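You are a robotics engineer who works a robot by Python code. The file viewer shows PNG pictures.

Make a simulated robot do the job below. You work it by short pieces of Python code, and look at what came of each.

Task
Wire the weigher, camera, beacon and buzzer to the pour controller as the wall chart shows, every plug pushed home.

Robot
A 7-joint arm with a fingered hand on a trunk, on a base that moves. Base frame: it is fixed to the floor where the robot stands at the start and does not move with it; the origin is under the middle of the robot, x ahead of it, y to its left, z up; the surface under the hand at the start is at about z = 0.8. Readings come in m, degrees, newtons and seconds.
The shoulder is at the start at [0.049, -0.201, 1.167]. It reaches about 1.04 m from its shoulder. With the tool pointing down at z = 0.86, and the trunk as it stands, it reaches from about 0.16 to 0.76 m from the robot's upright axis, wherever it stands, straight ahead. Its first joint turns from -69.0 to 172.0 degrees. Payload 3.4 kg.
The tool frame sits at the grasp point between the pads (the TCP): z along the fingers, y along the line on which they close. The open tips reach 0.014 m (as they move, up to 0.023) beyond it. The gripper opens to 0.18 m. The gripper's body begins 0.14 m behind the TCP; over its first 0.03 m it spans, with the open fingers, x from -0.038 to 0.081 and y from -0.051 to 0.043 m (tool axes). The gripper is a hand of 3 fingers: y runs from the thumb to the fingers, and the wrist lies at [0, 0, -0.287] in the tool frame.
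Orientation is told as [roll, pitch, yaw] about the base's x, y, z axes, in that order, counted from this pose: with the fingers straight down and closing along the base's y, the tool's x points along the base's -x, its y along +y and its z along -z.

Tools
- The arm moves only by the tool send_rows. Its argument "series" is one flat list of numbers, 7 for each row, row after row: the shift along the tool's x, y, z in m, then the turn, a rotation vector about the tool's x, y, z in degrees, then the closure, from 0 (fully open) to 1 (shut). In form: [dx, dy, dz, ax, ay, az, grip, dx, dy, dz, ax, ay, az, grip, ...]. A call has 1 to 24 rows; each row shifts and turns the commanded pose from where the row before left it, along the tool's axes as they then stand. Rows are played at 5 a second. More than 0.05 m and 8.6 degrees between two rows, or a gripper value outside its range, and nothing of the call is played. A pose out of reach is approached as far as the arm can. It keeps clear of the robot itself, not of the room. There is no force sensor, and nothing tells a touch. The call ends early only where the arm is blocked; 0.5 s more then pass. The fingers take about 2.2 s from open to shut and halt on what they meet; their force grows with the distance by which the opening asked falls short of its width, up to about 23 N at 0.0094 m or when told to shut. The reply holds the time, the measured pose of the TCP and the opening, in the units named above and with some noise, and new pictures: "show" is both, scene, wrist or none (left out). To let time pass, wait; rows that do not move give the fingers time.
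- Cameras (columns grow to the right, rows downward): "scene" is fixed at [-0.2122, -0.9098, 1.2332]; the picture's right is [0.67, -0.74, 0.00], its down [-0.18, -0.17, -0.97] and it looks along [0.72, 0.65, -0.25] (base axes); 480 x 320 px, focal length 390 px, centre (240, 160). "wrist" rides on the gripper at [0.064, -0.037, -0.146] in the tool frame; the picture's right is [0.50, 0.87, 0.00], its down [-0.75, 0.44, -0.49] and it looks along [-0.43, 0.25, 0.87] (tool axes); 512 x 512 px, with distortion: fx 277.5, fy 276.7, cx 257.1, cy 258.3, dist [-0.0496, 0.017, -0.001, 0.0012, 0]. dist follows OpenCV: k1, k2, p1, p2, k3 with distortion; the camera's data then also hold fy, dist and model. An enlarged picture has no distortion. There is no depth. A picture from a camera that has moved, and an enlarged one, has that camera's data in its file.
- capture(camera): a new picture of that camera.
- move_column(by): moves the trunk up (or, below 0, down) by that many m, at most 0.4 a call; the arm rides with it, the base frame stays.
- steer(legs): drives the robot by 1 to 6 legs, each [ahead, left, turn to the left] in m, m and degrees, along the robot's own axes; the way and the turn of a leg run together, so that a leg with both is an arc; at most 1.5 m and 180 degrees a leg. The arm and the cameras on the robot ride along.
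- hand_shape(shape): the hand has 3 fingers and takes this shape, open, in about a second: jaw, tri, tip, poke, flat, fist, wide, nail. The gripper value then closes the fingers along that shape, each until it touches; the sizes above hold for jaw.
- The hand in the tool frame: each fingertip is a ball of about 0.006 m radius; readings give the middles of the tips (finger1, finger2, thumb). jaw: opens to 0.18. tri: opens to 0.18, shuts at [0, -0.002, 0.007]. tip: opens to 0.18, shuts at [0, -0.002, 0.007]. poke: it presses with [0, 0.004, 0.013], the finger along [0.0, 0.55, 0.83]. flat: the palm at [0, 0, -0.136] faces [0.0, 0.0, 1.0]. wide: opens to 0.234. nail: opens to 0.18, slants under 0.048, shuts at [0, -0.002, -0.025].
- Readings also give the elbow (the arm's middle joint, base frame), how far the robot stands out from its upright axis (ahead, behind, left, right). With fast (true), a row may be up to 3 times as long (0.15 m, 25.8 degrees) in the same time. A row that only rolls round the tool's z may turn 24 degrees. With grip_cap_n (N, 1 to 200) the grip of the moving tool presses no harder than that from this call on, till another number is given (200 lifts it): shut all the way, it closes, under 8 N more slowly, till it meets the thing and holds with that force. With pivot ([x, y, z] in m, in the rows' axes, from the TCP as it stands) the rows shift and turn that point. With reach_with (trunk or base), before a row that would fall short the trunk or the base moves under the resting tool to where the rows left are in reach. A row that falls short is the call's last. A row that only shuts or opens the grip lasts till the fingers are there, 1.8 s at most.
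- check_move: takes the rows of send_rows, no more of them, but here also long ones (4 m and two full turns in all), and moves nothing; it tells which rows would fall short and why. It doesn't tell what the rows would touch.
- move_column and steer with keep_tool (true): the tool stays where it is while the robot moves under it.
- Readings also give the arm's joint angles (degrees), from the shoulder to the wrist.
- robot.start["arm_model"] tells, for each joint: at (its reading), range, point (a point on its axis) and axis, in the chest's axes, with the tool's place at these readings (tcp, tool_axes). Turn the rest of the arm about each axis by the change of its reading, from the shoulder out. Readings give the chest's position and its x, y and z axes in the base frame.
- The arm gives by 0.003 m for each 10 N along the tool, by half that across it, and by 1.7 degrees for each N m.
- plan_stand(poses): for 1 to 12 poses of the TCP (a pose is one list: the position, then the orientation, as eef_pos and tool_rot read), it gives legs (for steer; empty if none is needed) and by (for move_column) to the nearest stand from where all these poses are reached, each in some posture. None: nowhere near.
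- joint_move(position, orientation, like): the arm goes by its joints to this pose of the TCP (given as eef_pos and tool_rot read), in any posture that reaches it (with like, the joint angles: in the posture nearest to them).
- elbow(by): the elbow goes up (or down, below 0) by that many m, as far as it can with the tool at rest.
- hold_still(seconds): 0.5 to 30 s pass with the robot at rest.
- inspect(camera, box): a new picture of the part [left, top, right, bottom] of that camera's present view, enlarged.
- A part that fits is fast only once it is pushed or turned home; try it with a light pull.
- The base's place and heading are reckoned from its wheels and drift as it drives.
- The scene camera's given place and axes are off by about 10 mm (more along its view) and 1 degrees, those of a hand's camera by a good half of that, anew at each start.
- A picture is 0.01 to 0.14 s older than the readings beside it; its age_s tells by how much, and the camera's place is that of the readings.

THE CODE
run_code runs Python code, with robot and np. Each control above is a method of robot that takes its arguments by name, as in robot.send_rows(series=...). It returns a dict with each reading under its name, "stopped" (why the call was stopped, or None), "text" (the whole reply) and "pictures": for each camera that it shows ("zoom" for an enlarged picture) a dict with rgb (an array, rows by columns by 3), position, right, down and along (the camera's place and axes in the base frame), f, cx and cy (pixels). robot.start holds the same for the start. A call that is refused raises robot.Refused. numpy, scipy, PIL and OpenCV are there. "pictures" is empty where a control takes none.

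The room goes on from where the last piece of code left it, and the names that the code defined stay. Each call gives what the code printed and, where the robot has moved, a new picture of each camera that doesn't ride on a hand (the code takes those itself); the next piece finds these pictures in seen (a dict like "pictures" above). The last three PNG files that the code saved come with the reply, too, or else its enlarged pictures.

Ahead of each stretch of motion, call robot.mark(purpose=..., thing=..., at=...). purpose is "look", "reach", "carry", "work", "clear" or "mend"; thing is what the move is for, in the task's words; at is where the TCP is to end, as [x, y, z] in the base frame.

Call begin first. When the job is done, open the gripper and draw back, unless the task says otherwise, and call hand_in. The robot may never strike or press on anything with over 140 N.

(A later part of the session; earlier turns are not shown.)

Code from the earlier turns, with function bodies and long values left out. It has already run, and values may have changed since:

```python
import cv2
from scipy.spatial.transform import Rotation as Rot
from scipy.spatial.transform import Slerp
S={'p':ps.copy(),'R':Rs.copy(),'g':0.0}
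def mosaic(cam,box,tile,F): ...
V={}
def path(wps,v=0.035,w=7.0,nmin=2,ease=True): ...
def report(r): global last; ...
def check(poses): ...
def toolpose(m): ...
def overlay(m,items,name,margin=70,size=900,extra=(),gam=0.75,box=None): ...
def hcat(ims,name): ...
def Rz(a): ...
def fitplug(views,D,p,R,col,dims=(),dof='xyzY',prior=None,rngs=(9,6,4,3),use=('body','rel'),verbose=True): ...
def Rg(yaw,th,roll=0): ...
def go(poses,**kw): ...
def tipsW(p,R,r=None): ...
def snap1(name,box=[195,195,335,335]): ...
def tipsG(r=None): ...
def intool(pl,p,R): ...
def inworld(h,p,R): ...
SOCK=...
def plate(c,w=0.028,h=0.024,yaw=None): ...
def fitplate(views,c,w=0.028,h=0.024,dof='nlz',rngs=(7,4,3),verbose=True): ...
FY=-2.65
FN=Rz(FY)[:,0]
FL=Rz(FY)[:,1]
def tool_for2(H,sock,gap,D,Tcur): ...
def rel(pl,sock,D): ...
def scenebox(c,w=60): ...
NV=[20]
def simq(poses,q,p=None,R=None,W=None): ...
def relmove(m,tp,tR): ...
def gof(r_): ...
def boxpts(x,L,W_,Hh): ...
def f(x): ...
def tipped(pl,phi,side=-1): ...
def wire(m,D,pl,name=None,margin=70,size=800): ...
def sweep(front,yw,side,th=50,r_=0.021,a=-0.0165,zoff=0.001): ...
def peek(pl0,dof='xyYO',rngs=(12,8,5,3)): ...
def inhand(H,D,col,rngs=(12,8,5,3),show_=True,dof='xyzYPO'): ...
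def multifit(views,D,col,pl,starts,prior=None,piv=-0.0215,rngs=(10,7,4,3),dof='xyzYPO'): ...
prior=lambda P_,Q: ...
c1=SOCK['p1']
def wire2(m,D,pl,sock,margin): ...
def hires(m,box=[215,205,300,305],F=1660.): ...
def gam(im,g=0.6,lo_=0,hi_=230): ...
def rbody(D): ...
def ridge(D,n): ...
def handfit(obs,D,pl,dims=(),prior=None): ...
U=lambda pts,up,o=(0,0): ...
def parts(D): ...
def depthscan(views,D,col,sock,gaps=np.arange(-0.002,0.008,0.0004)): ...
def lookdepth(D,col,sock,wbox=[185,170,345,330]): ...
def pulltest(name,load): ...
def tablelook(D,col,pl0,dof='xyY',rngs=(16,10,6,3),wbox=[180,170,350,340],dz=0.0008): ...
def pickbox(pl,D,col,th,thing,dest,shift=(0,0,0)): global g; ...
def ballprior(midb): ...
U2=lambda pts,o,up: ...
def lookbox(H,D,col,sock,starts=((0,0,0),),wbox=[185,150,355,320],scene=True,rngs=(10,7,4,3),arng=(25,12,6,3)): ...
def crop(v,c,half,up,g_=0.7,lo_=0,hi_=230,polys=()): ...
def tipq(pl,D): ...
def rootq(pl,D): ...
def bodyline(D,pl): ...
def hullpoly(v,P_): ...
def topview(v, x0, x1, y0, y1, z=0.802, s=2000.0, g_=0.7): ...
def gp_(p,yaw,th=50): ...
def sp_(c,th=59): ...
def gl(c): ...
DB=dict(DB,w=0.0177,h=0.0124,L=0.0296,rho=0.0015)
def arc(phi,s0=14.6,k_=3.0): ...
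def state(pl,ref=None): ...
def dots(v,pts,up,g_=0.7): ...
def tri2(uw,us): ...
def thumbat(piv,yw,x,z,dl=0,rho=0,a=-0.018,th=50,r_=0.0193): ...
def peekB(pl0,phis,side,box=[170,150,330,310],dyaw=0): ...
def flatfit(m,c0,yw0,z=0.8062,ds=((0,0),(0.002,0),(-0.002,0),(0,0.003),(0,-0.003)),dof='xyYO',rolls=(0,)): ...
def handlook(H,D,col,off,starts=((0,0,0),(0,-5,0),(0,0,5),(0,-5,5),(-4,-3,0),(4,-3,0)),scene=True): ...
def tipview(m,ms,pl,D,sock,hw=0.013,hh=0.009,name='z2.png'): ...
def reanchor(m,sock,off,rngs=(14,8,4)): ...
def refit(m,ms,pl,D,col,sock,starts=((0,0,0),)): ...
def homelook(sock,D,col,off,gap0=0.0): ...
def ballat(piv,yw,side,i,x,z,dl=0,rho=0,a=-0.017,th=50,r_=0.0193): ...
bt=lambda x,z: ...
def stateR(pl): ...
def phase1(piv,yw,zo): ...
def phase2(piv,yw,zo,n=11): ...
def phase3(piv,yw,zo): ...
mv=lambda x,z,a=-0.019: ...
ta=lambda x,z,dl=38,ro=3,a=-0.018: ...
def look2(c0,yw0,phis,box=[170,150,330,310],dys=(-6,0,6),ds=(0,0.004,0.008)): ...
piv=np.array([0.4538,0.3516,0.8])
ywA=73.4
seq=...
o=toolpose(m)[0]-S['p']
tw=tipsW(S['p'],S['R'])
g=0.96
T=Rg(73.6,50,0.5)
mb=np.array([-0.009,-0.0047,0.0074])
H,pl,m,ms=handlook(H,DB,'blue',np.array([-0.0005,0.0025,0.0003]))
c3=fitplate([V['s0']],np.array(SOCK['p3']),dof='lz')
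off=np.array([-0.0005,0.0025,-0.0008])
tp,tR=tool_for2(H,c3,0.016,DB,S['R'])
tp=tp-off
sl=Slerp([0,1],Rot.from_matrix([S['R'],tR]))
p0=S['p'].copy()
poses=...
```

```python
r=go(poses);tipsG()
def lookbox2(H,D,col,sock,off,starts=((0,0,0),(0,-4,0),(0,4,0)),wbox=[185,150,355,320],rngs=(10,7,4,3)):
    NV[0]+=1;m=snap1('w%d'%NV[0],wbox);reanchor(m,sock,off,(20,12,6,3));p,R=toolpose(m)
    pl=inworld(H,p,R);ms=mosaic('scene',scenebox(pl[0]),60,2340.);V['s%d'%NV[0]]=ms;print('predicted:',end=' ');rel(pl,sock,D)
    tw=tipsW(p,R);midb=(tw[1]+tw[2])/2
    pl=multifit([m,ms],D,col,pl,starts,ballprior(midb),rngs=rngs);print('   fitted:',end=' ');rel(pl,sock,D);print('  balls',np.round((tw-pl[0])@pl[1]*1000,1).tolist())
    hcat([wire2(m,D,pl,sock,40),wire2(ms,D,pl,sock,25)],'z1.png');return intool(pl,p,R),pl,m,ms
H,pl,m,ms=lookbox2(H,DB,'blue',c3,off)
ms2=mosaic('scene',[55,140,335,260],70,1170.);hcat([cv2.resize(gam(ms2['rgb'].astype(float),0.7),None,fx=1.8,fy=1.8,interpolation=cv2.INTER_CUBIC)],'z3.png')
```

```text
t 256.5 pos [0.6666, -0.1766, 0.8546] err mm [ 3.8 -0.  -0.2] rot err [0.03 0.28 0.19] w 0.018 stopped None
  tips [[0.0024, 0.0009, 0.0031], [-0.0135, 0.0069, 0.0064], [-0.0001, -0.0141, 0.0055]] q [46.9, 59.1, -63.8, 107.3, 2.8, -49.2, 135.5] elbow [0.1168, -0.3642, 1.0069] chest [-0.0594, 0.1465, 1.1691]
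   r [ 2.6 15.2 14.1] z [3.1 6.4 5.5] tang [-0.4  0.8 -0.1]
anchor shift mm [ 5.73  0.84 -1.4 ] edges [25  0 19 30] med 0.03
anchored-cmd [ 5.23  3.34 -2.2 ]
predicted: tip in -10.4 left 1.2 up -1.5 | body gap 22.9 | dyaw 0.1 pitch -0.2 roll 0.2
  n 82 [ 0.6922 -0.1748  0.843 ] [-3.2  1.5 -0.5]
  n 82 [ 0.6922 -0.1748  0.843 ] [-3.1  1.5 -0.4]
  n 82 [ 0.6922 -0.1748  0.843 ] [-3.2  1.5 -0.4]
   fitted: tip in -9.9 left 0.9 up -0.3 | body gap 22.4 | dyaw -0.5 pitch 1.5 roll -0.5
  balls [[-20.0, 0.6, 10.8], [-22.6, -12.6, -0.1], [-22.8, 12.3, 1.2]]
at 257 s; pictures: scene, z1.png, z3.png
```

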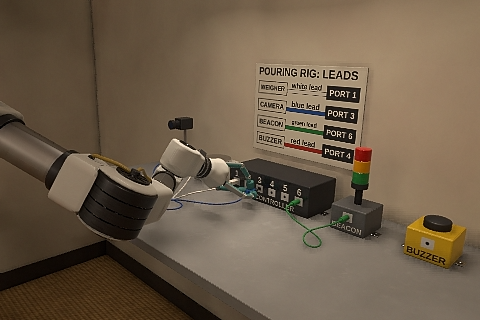

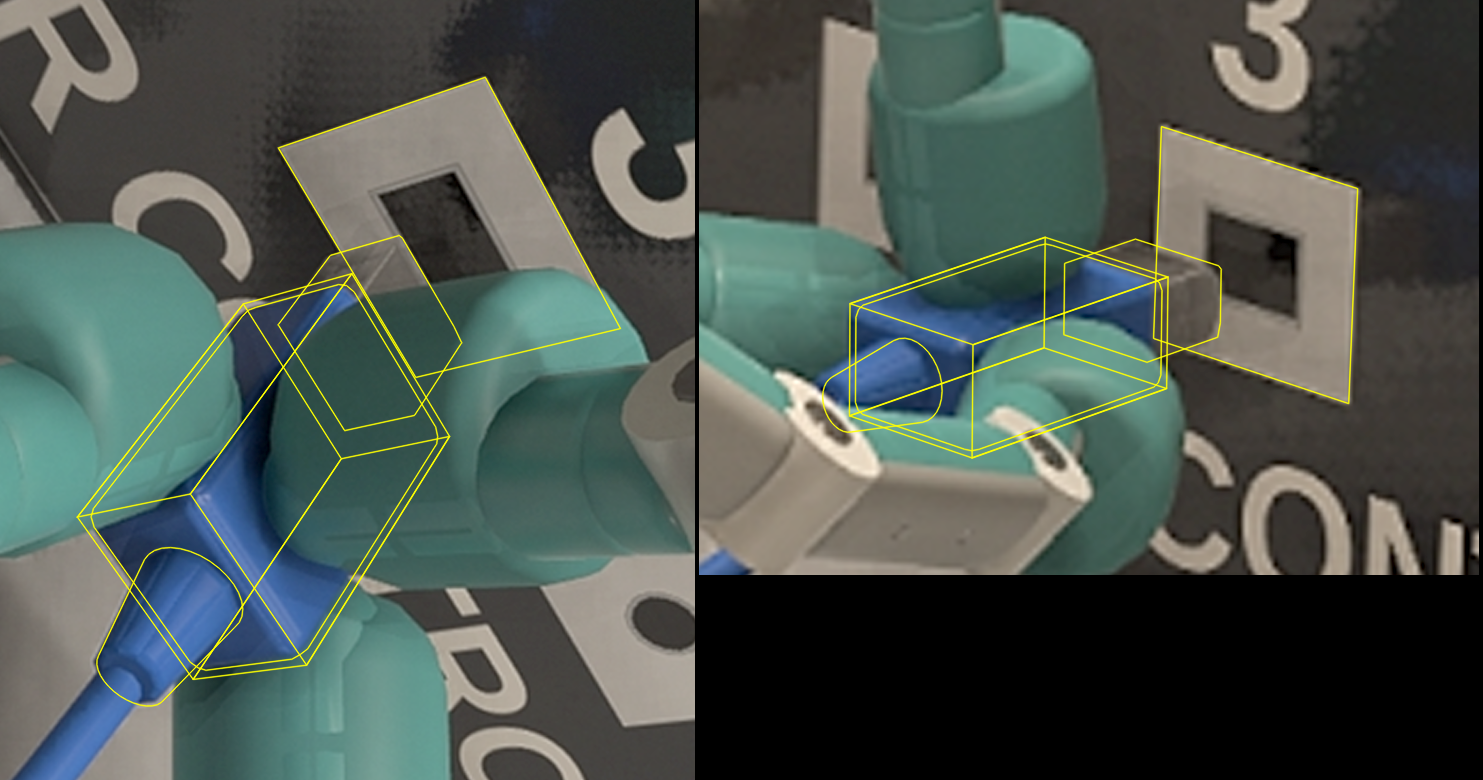

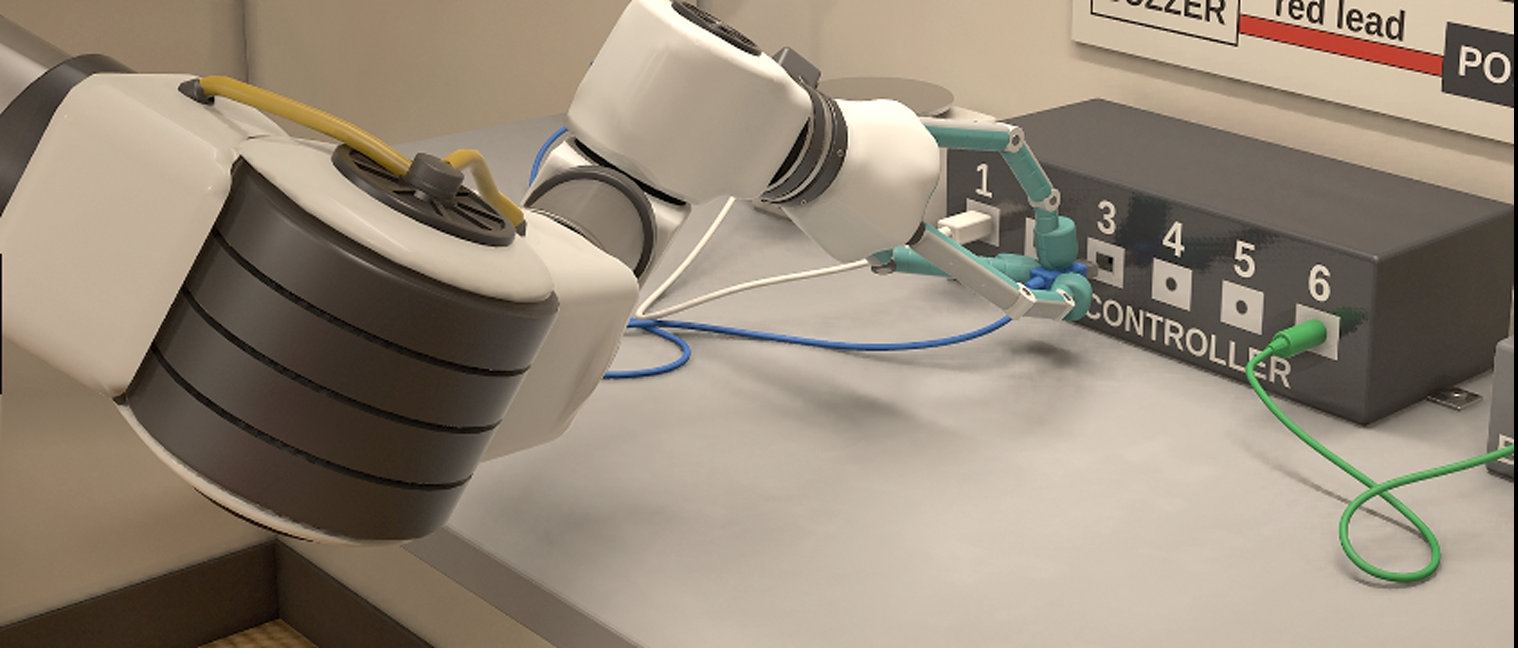

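```python
tp,tR=relmove(m,*tool_for2(H,c3,0.0025,DB,toolpose(m)[1]));off=toolpose(m)[0]-S['p']
robot.mark(purpose='work',thing='blue plug into port 3',at=tp.tolist())
r=go(path([(tp,tR,g)],v=0.004,w=2))
H,pl,m,ms=lookbox2(H,DB,'blue',c3,off*[0.7,1,0.8],starts=((0,0,0),),rngs=(6,4,3))
z,oa,oc=tipview(m,ms,pl,DB,c3)
```

```text
t 258.0 pos [0.6731, -0.1797, 0.8542] err mm [ 2.7 -1.5 -1.9] rot err [0.35 0.04 0.23] w 0.0182 stopped None
  tips [[0.0024, 0.0014, 0.0033], [-0.0135, 0.0069, 0.0064], [-0.0001, -0.0141, 0.0055]] q [48.5, 59.0, -64.0, 106.4, 6.7, -48.6, 133.2] elbow [0.1201, -0.3628, 1.0154] chest [-0.0594, 0.1465, 1.1691]
anchor shift mm [ 0.52 -0.76 -0.32] edges [20  0 18 30] med 0.04
anchored-cmd [ 4.18  2.57 -2.08]
predicted: tip in -3.5 left -0.8 up 0.2 | body gap 16.0 | dyaw 0.1 pitch 0.1 roll 0.1
  n 82 [ 0.6984 -0.1768  0.8434] [-2.3 -1.1  0.6]
   fitted: tip in -3.7 left -0.7 up -0.5 | body gap 16.2 | dyaw 0.4 pitch -1.1 roll 0.6
  balls [[-19.8, 0.3, 10.9], [-22.5, -12.5, -0.1], [-22.6, 12.4, 1.1]]
at 258 s; pictures: scene, z1.png, z2.png
```

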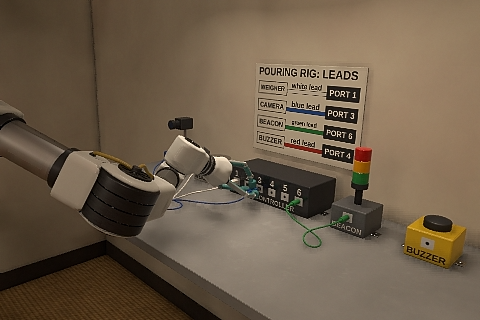

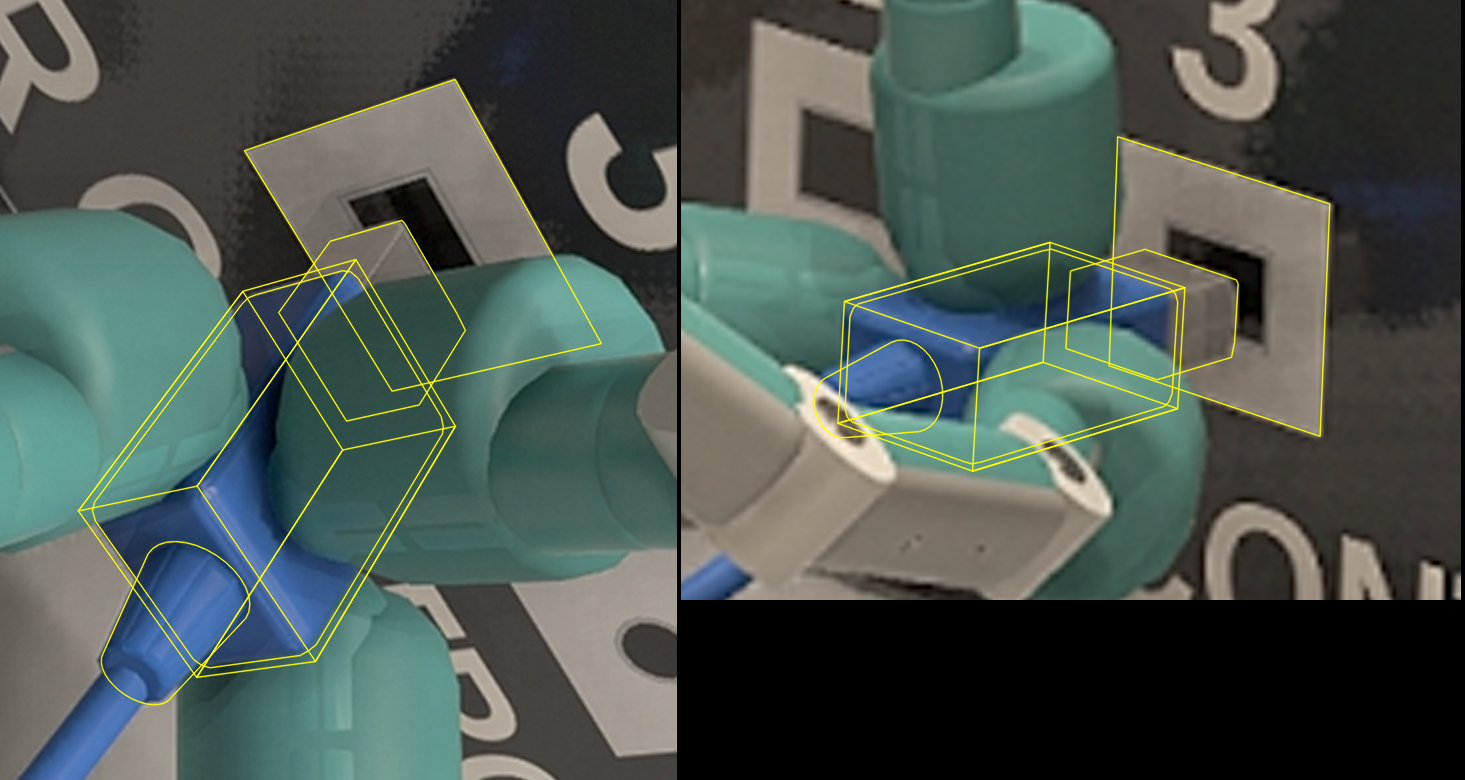

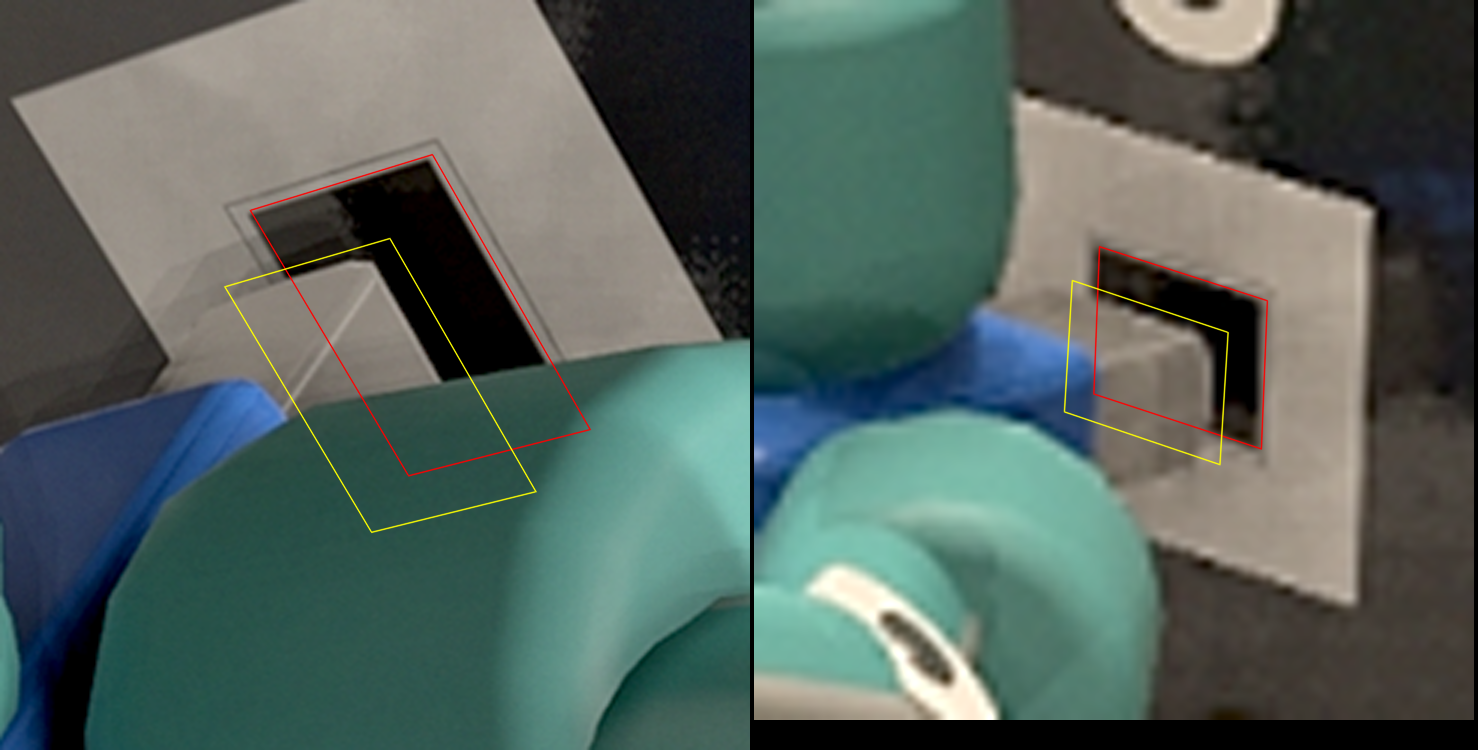

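```python
p0=S['p']+FL*0.0006+[0,0,0.0005]
robot.mark(purpose='work',thing='blue plug into port 3',at=(p0+FN*0.021).tolist())
r=go([(p0+FN*d,S['R'],g) for d in(0.001,0.0025,0.004,0.0055,0.007,0.009,0.0105)],grip_cap_n=22);tipsG()
H,pl,m,ms=lookbox2(H,DB,'blue',c3,np.array([0.003,0.0026,-0.002]),rngs=(8,5,3))
```

```text
t 260.0 pos [0.6809, -0.1791, 0.8559] err mm [-0.  -1.  -0.7] rot err [ 0.35  0.03 -0.07] w 0.0186 stopped None
  tips [[0.0019, 0.0003, 0.0027], [-0.0135, 0.0069, 0.0064], [-0.0001, -0.0141, 0.0055]] q [49.4, 58.0, -63.9, 104.9, 7.7, -48.4, 132.1] elbow [0.123, -0.3602, 1.012] chest [-0.0599, 0.1471, 1.1686]
   r [ 1.9 15.2 14.1] z [2.7 6.4 5.5] tang [-0.7  0.8 -0.1]
anchor shift mm [-0.48 -0.14  0.26] edges [13  0 12 30] med 0.06
anchored-cmd [ 2.52  2.46 -1.74]
predicted: tip in 5.2 left -0.3 up 0.3 | body gap 7.3 | dyaw 0.2 pitch -1.1 roll 0.7
  n 80 [ 0.7042 -0.176   0.8448] [-4.7 -5.1  1.2]
  n 65 [ 0.7042 -0.176   0.8442] [-4.9 -6.3  0.9]
  n 55 [ 0.7059 -0.1769  0.8439] [-3.8 -2.8 -1.4]
   fitted: tip in 2.1 left -0.0 up 0.0 | body gap 10.4 | dyaw -2.0 pitch -5.1 roll 1.2
  balls [[-18.4, -0.4, 8.6], [-18.8, -14.1, -1.7], [-20.0, 10.8, -0.9]]
at 260 s; pictures: scene, z1.png
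```

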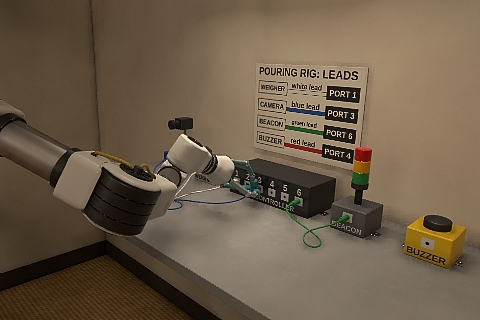

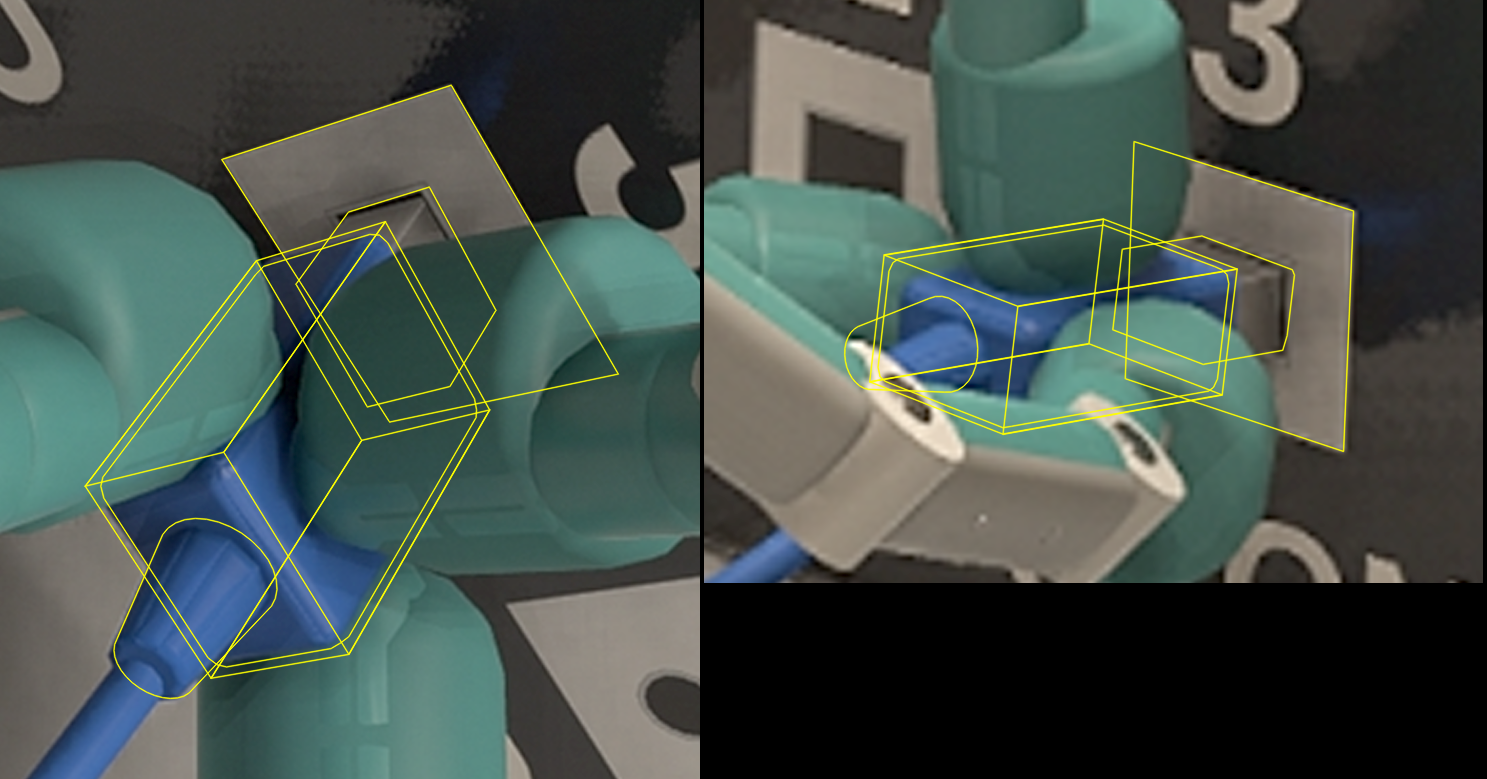

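```python
def gl_(g_): return (hullpoly(ms,bodyline(DB,(c3-FN*g_,Rz(FY)))),(255,255,0))
prev=V['s%d'%(NV[0]-1)]
hcat([crop(prev,c3-FN*0.022,70,6,0.7,10,220,[gl_(0.0162),(plate(c3,0.013,0.009),(255,0,0))])[0],crop(ms,c3-FN*0.022,70,6,0.7,10,220,[gl_(0.009),(plate(c3,0.013,0.009),(255,0,0))])[0]],'z1.png')
z=hires(m,[222,170,307,255]);hcat([crop(z,c3-FN*0.004,125,3,0.7,10,190)[0]],'z2.png')
```

```text
at 260 s; pictures: z1.png, z2.png
```

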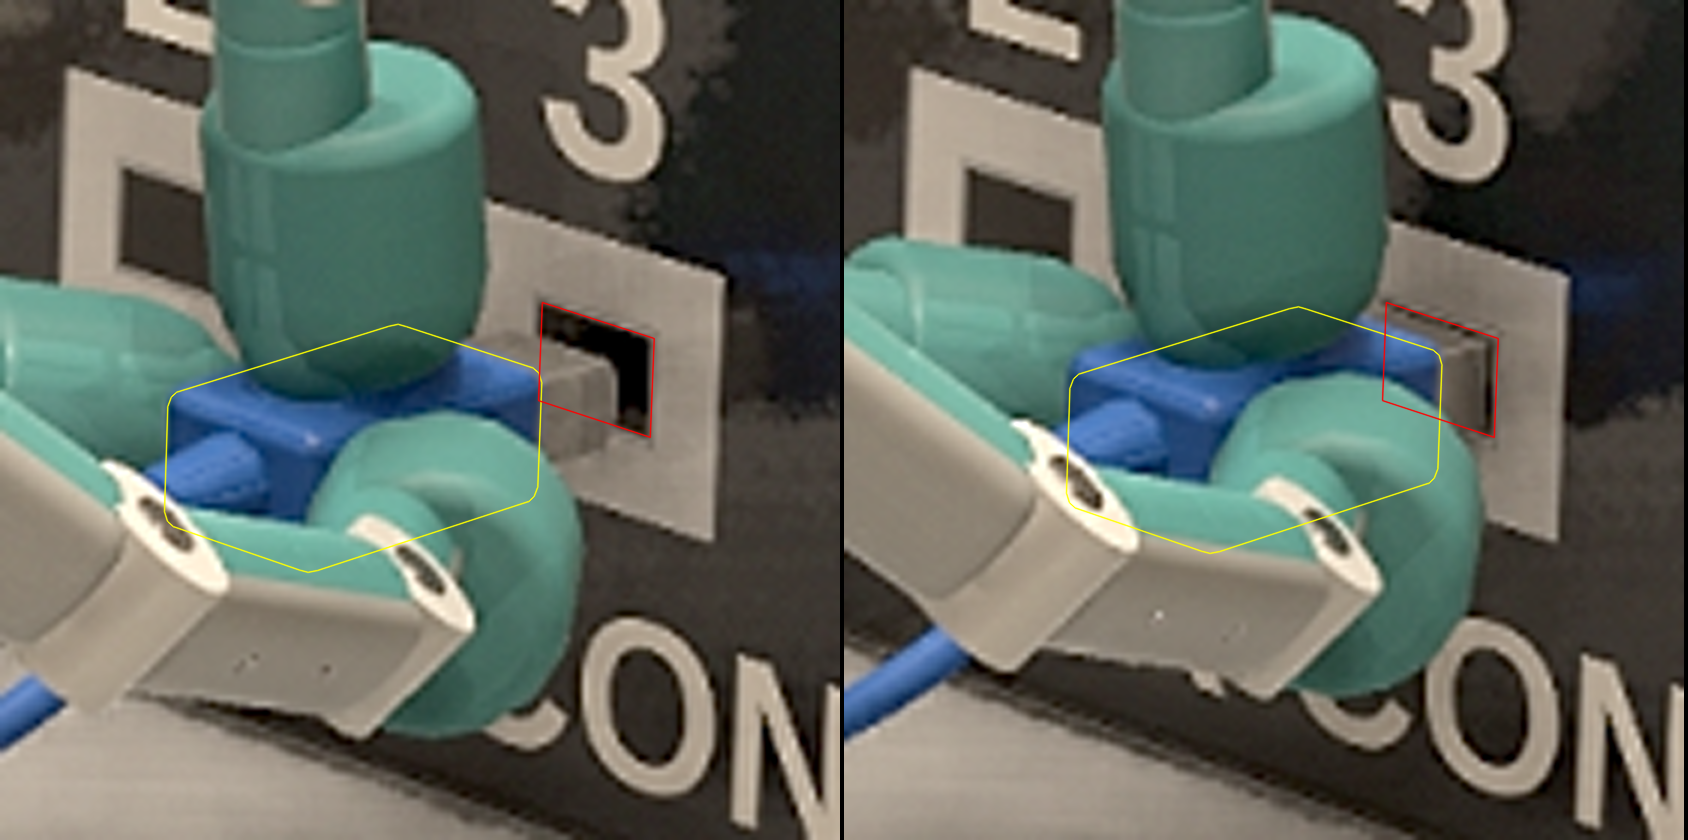

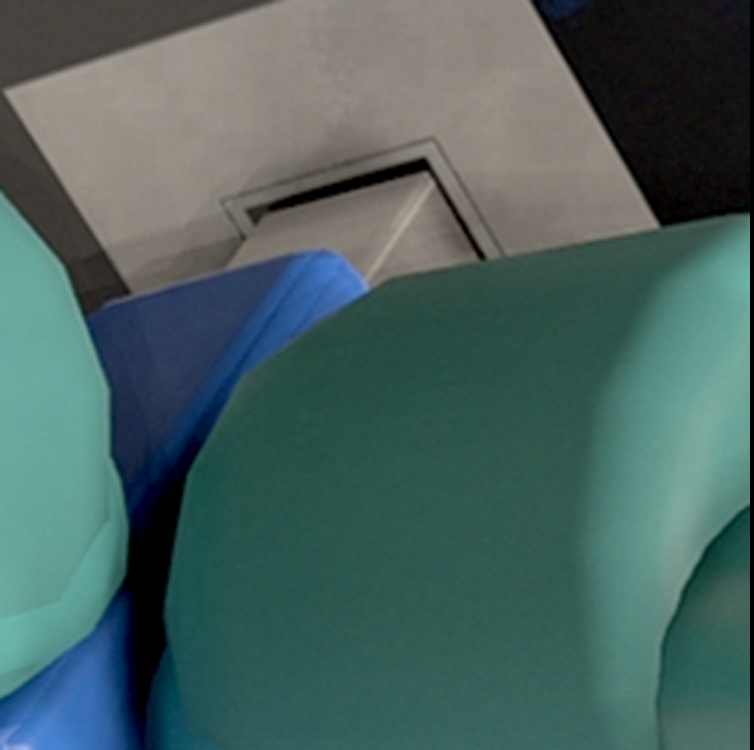

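```python
p0=S['p'].copy();D_=0.0132
robot.mark(purpose='work',thing='blue plug home in port 3',at=(p0+FN*D_).tolist())
r=go([(p0+FN*d+[0,0,-0.0013*min(1,d/0.007)],S['R'],g) for d in(0.0012,0.003,0.0052,0.0075,0.0097,0.0117,D_,D_)],grip_cap_n=23);tipsG()
pl,m,ms=homelook(c3,DB,'blue',np.array([-0.002,0.0028,-0.001]))
```

```text
t 262.3 pos [0.6907, -0.18, 0.8565] err mm [-3.4 -1.3  1.2] rot err [0.18 0.29 0.  ] w 0.0195 stopped None
  tips [[0.0011, 0.0001, 0.0025], [-0.014, 0.0062, 0.0057], [-0.0001, -0.0141, 0.0055]] q [50.3, 56.6, -63.9, 102.7, 8.7, -47.9, 130.7] elbow [0.1316, -0.3548, 1.0086] chest [-0.0616, 0.1467, 1.1691]
   r [ 1.1 15.3 14.1] z [2.5 5.7 5.5] tang [-0.5  1.6 -0.1]
anchor shift mm [0.78 0.14 0.25] edges [ 6  0  0 24] med 0.05
anchored-cmd [-1.22  2.94 -0.75]
  n 64 [ 0.7136 -0.1766  0.8438] [-5.8 -2.9  0.3]
  n 62 [ 0.7135 -0.1765  0.8439] [-5.8 -2.9  0.3]
tip in 11.5 left -0.5 up -0.4 | body gap 1.0 | dyaw -3.1 pitch -2.9 roll 0.3
  balls [[-18.5, -0.6, 9.4], [-19.6, -13.6, -0.9], [-20.2, 10.9, 0.7]]
at 262 s; pictures: scene, z1.png, z2.png
```

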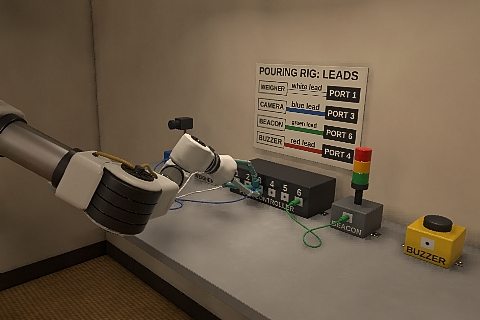

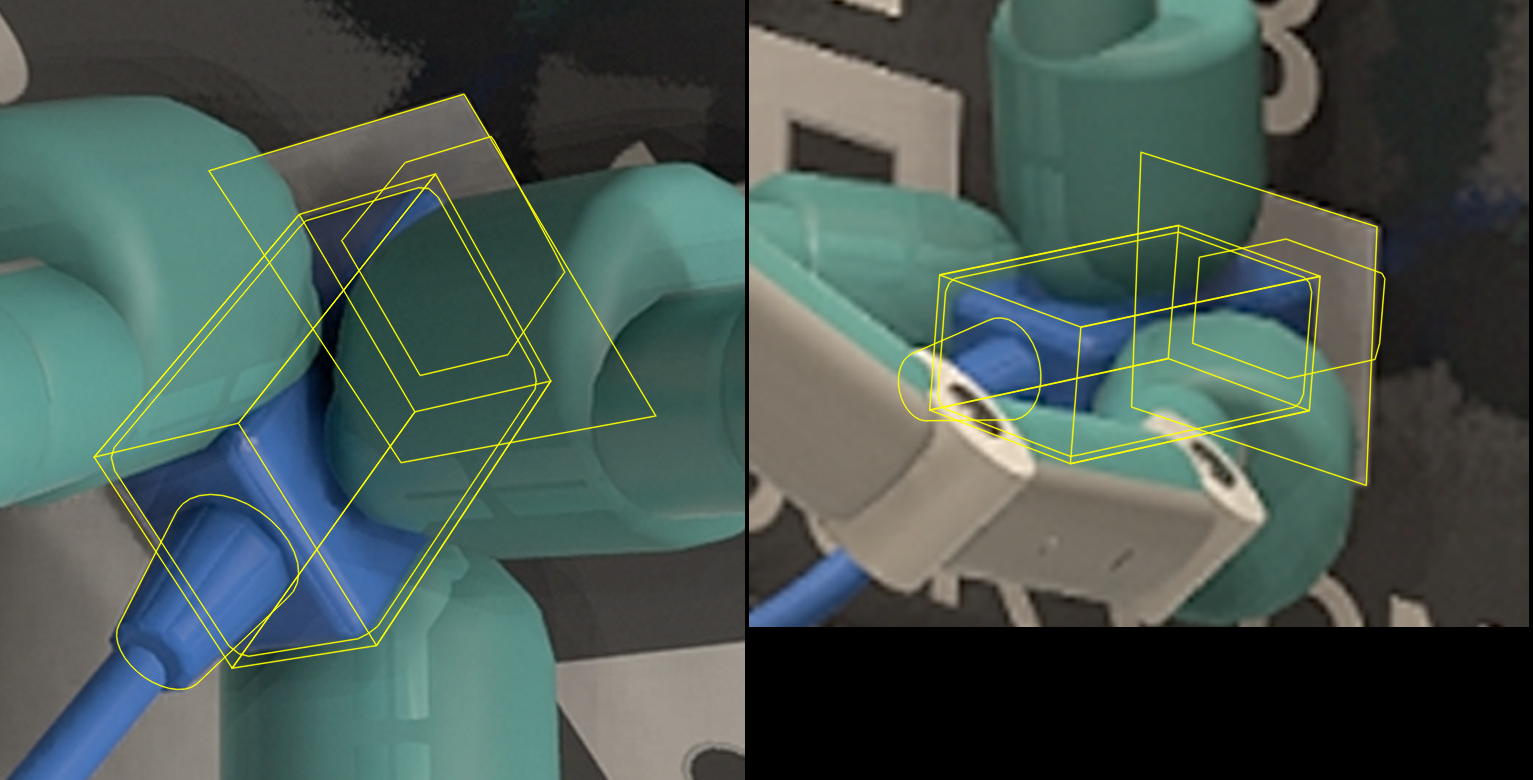

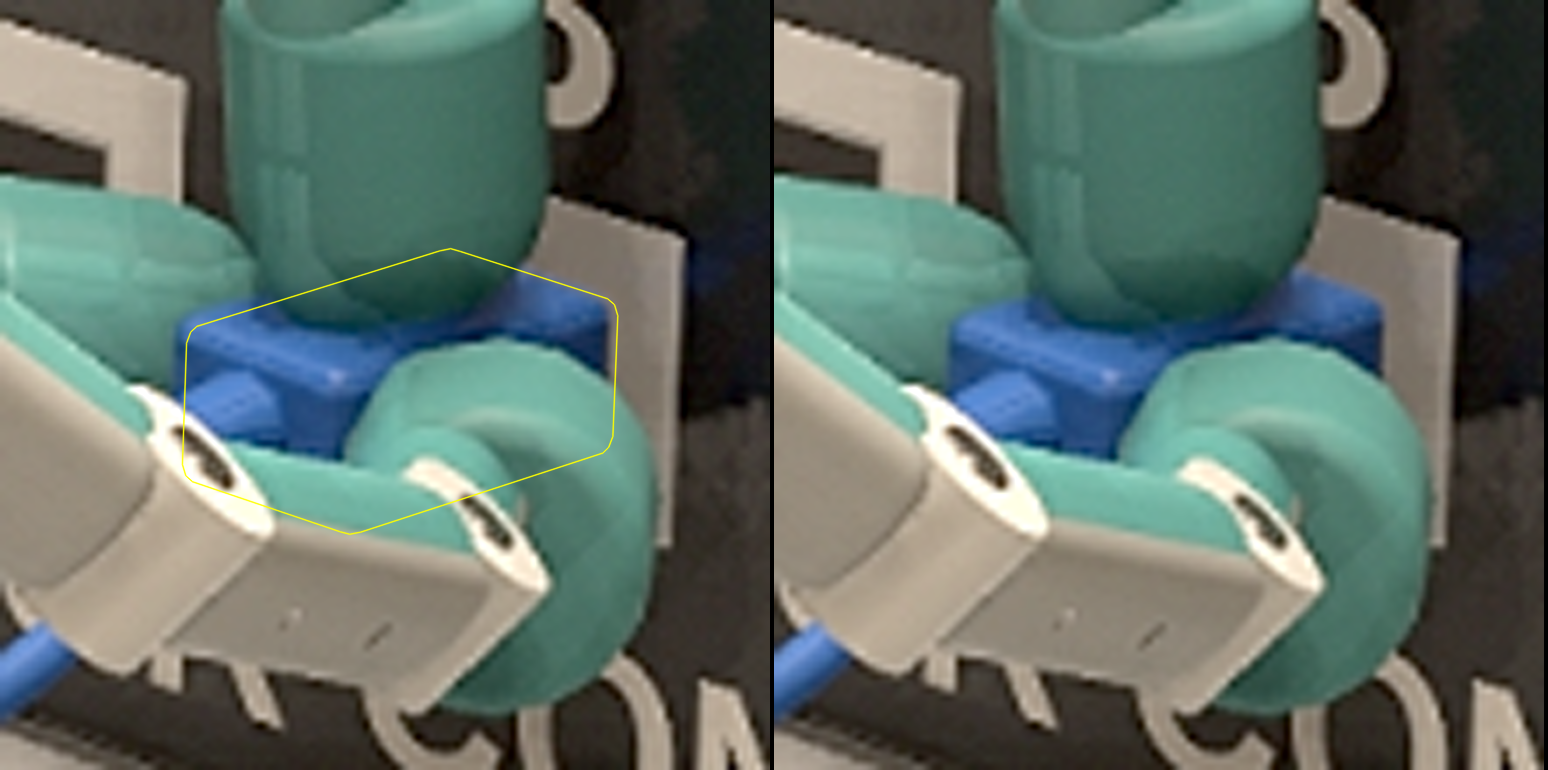

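```python
p0=S['p'].copy();v2=ms;m2=m
r=go([(p0+FN*d+[0,0,-0.28*d]-FL*0.25*d,S['R'],g) for d in(0.0013,0.0026)],grip_cap_n=23);tipsG()
pl,m,ms=homelook(c3,DB,'blue',np.array([-0.0035,0.0033,-0.0003]))
hp=[(hullpoly(ms,bodyline(DB,(c3,Rz(FY)))),(255,255,0))];po=[(plate(c3),(255,0,0))]
hcat([crop(v2,c3-FN*0.016,55,7,0.7,10,200,hp)[0],crop(ms,c3-FN*0.016,55,7,0.7,10,200,hp)[0]],'z2.png')
hcat([crop(m2,c3,100,4,0.6,5,150,po)[0],crop(m,c3,100,4,0.6,5,150,po)[0]],'z1.png')
```

```text
t 263.2 pos [0.6912, -0.1803, 0.8565] err mm [-5.5 -0.8  2. ] rot err [0.22 0.34 0.18] w 0.0197 stopped None
  tips [[0.0011, 0.0001, 0.0025], [-0.014, 0.0062, 0.0057], [-0.0001, -0.0141, 0.0055]] q [50.4, 56.5, -63.9, 102.4, 8.9, -47.7, 130.5] elbow [0.1355, -0.3534, 1.0105] chest [-0.0627, 0.1469, 1.1688]
   r [ 1.1 15.3 14.1] z [2.5 5.7 5.5] tang [-0.5  1.6 -0.1]
anchor shift mm [0.27 0.04 0.32] edges [ 6  0  0 23] med 0.13
anchored-cmd [-3.23  3.34  0.02]
  n 58 [ 0.7135 -0.1767  0.844 ] [-5.5 -3.2 -0.9]
  n 57 [ 0.7135 -0.1767  0.844 ] [-5.5 -3.2 -1. ]
tip in 11.4 left -0.5 up -0.3 | body gap 1.1 | dyaw -2.8 pitch -3.2 roll -0.9
  balls [[-17.9, -0.9, 9.1], [-19.0, -13.7, -1.4], [-19.5, 10.8, 0.7]]
at 263 s; pictures: scene, z2.png, z1.png
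```

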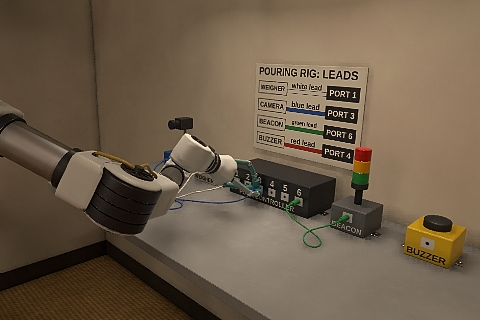

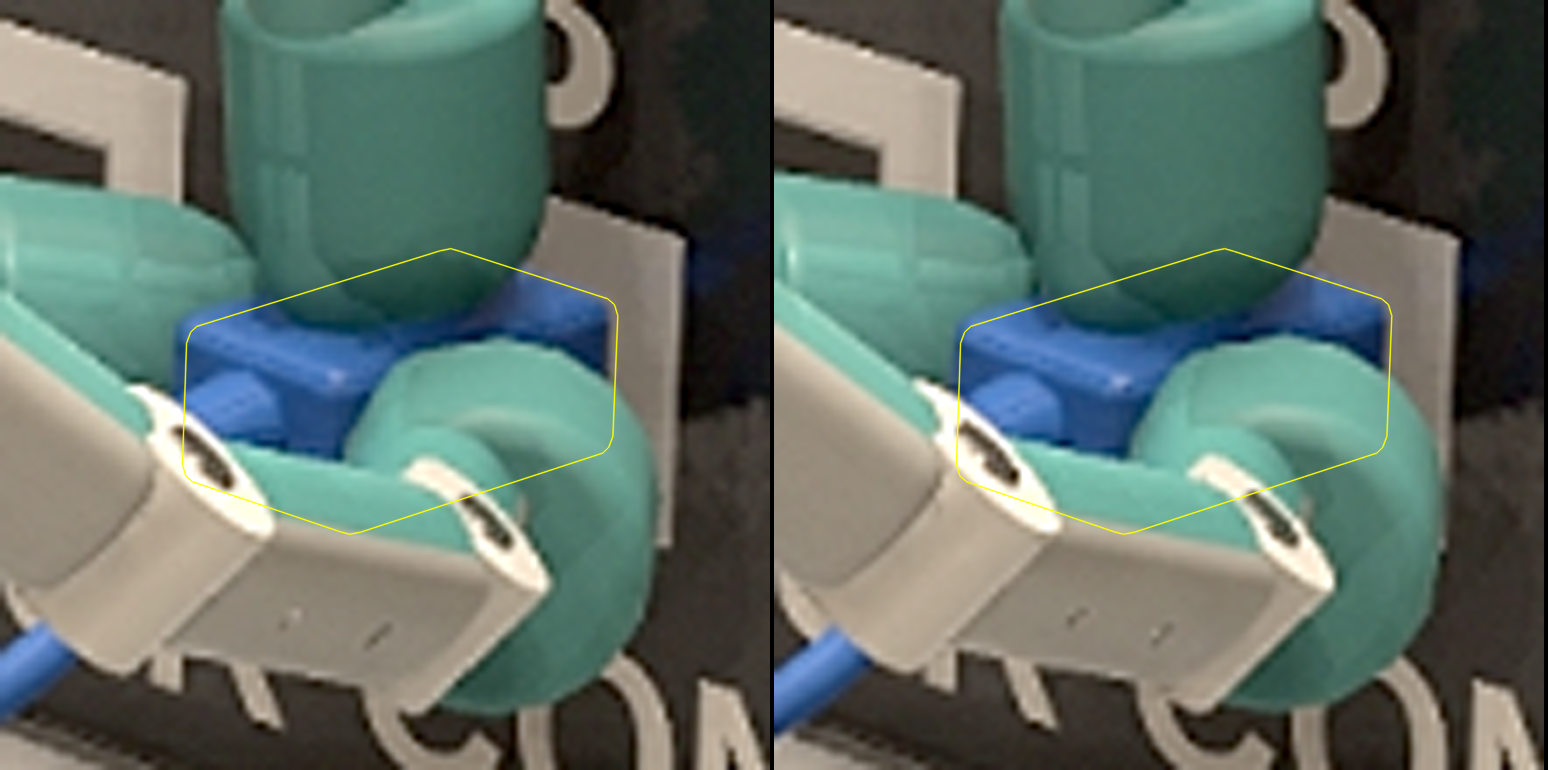

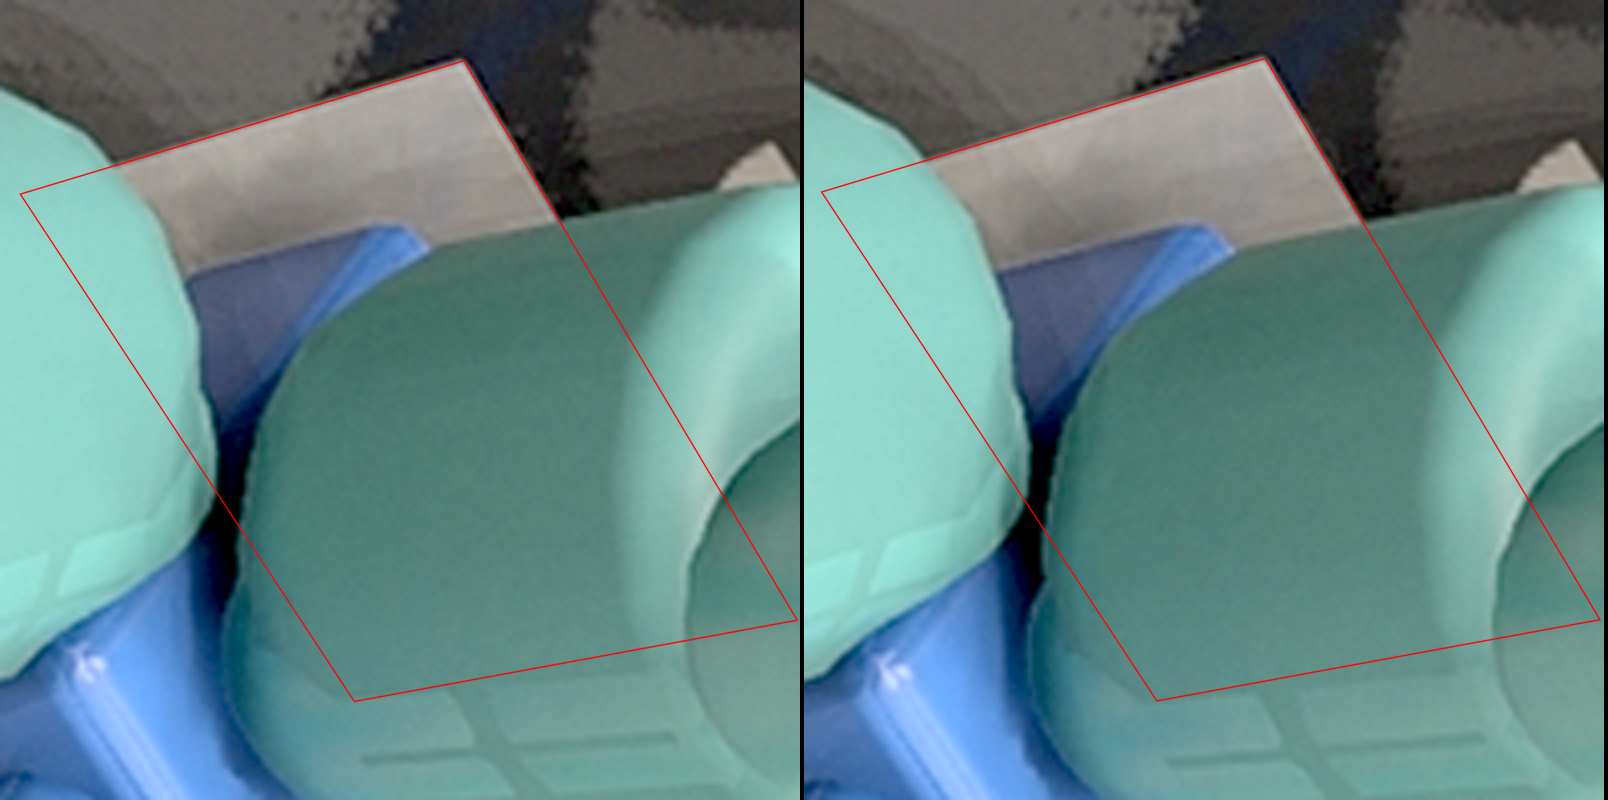

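```python
v2=ms;m2=m
r=pulltest('blue plug in port 3',0.008)
pl,m,ms=homelook(c3,DB,'blue',np.array([0.003,0.0025,-0.001]))
hcat([crop(v2,c3-FN*0.016,55,7,0.7,10,200,hp)[0],crop(ms,c3-FN*0.016,55,7,0.7,10,200,hp)[0]],'z2.png')
hcat([crop(m2,c3,100,4,0.6,5,150,po)[0],crop(m,c3,100,4,0.6,5,150,po)[0]],'z1.png')
```

```text
t 265.0 pos [0.6893, -0.1791, 0.855] err mm [ 3.6 -0.1  0.5] rot err [ 0.33 -0.13 -0.02] w 0.0179 stopped None
  tips [[0.0057, 0.0043, 0.0048], [-0.0124, 0.0093, 0.0065], [-0.0003, -0.0146, 0.0063]] q [49.4, 57.0, -63.4, 103.4, 7.9, -47.7, 131.3] elbow [0.1307, -0.354, 1.006] chest [-0.0598, 0.1466, 1.1693]
   r [ 7.1 15.5 14.6] z [4.8 6.5 6.3] tang [ 0.9 -1.9 -0.3]
anchor shift mm [0.28 1.98 2.38] edges [ 4  2 12 27] med 0.23
anchored-cmd [3.28 4.48 1.38]
  n 74 [ 0.7133 -0.1765  0.8444] [-2.9  0.1 -0. ]
  n 71 [ 0.7133 -0.1765  0.8444] [-2.9 -0.1  0.3]
tip in 11.3 left 0.2 up 0.8 | body gap 1.2 | dyaw -0.2 pitch 0.1 roll -0.0
  balls [[-16.7, -0.0, 15.2], [-21.8, -13.4, 2.9], [-22.8, 13.3, 1.8]]
at 265 s; pictures: scene, z2.png, z1.png
```

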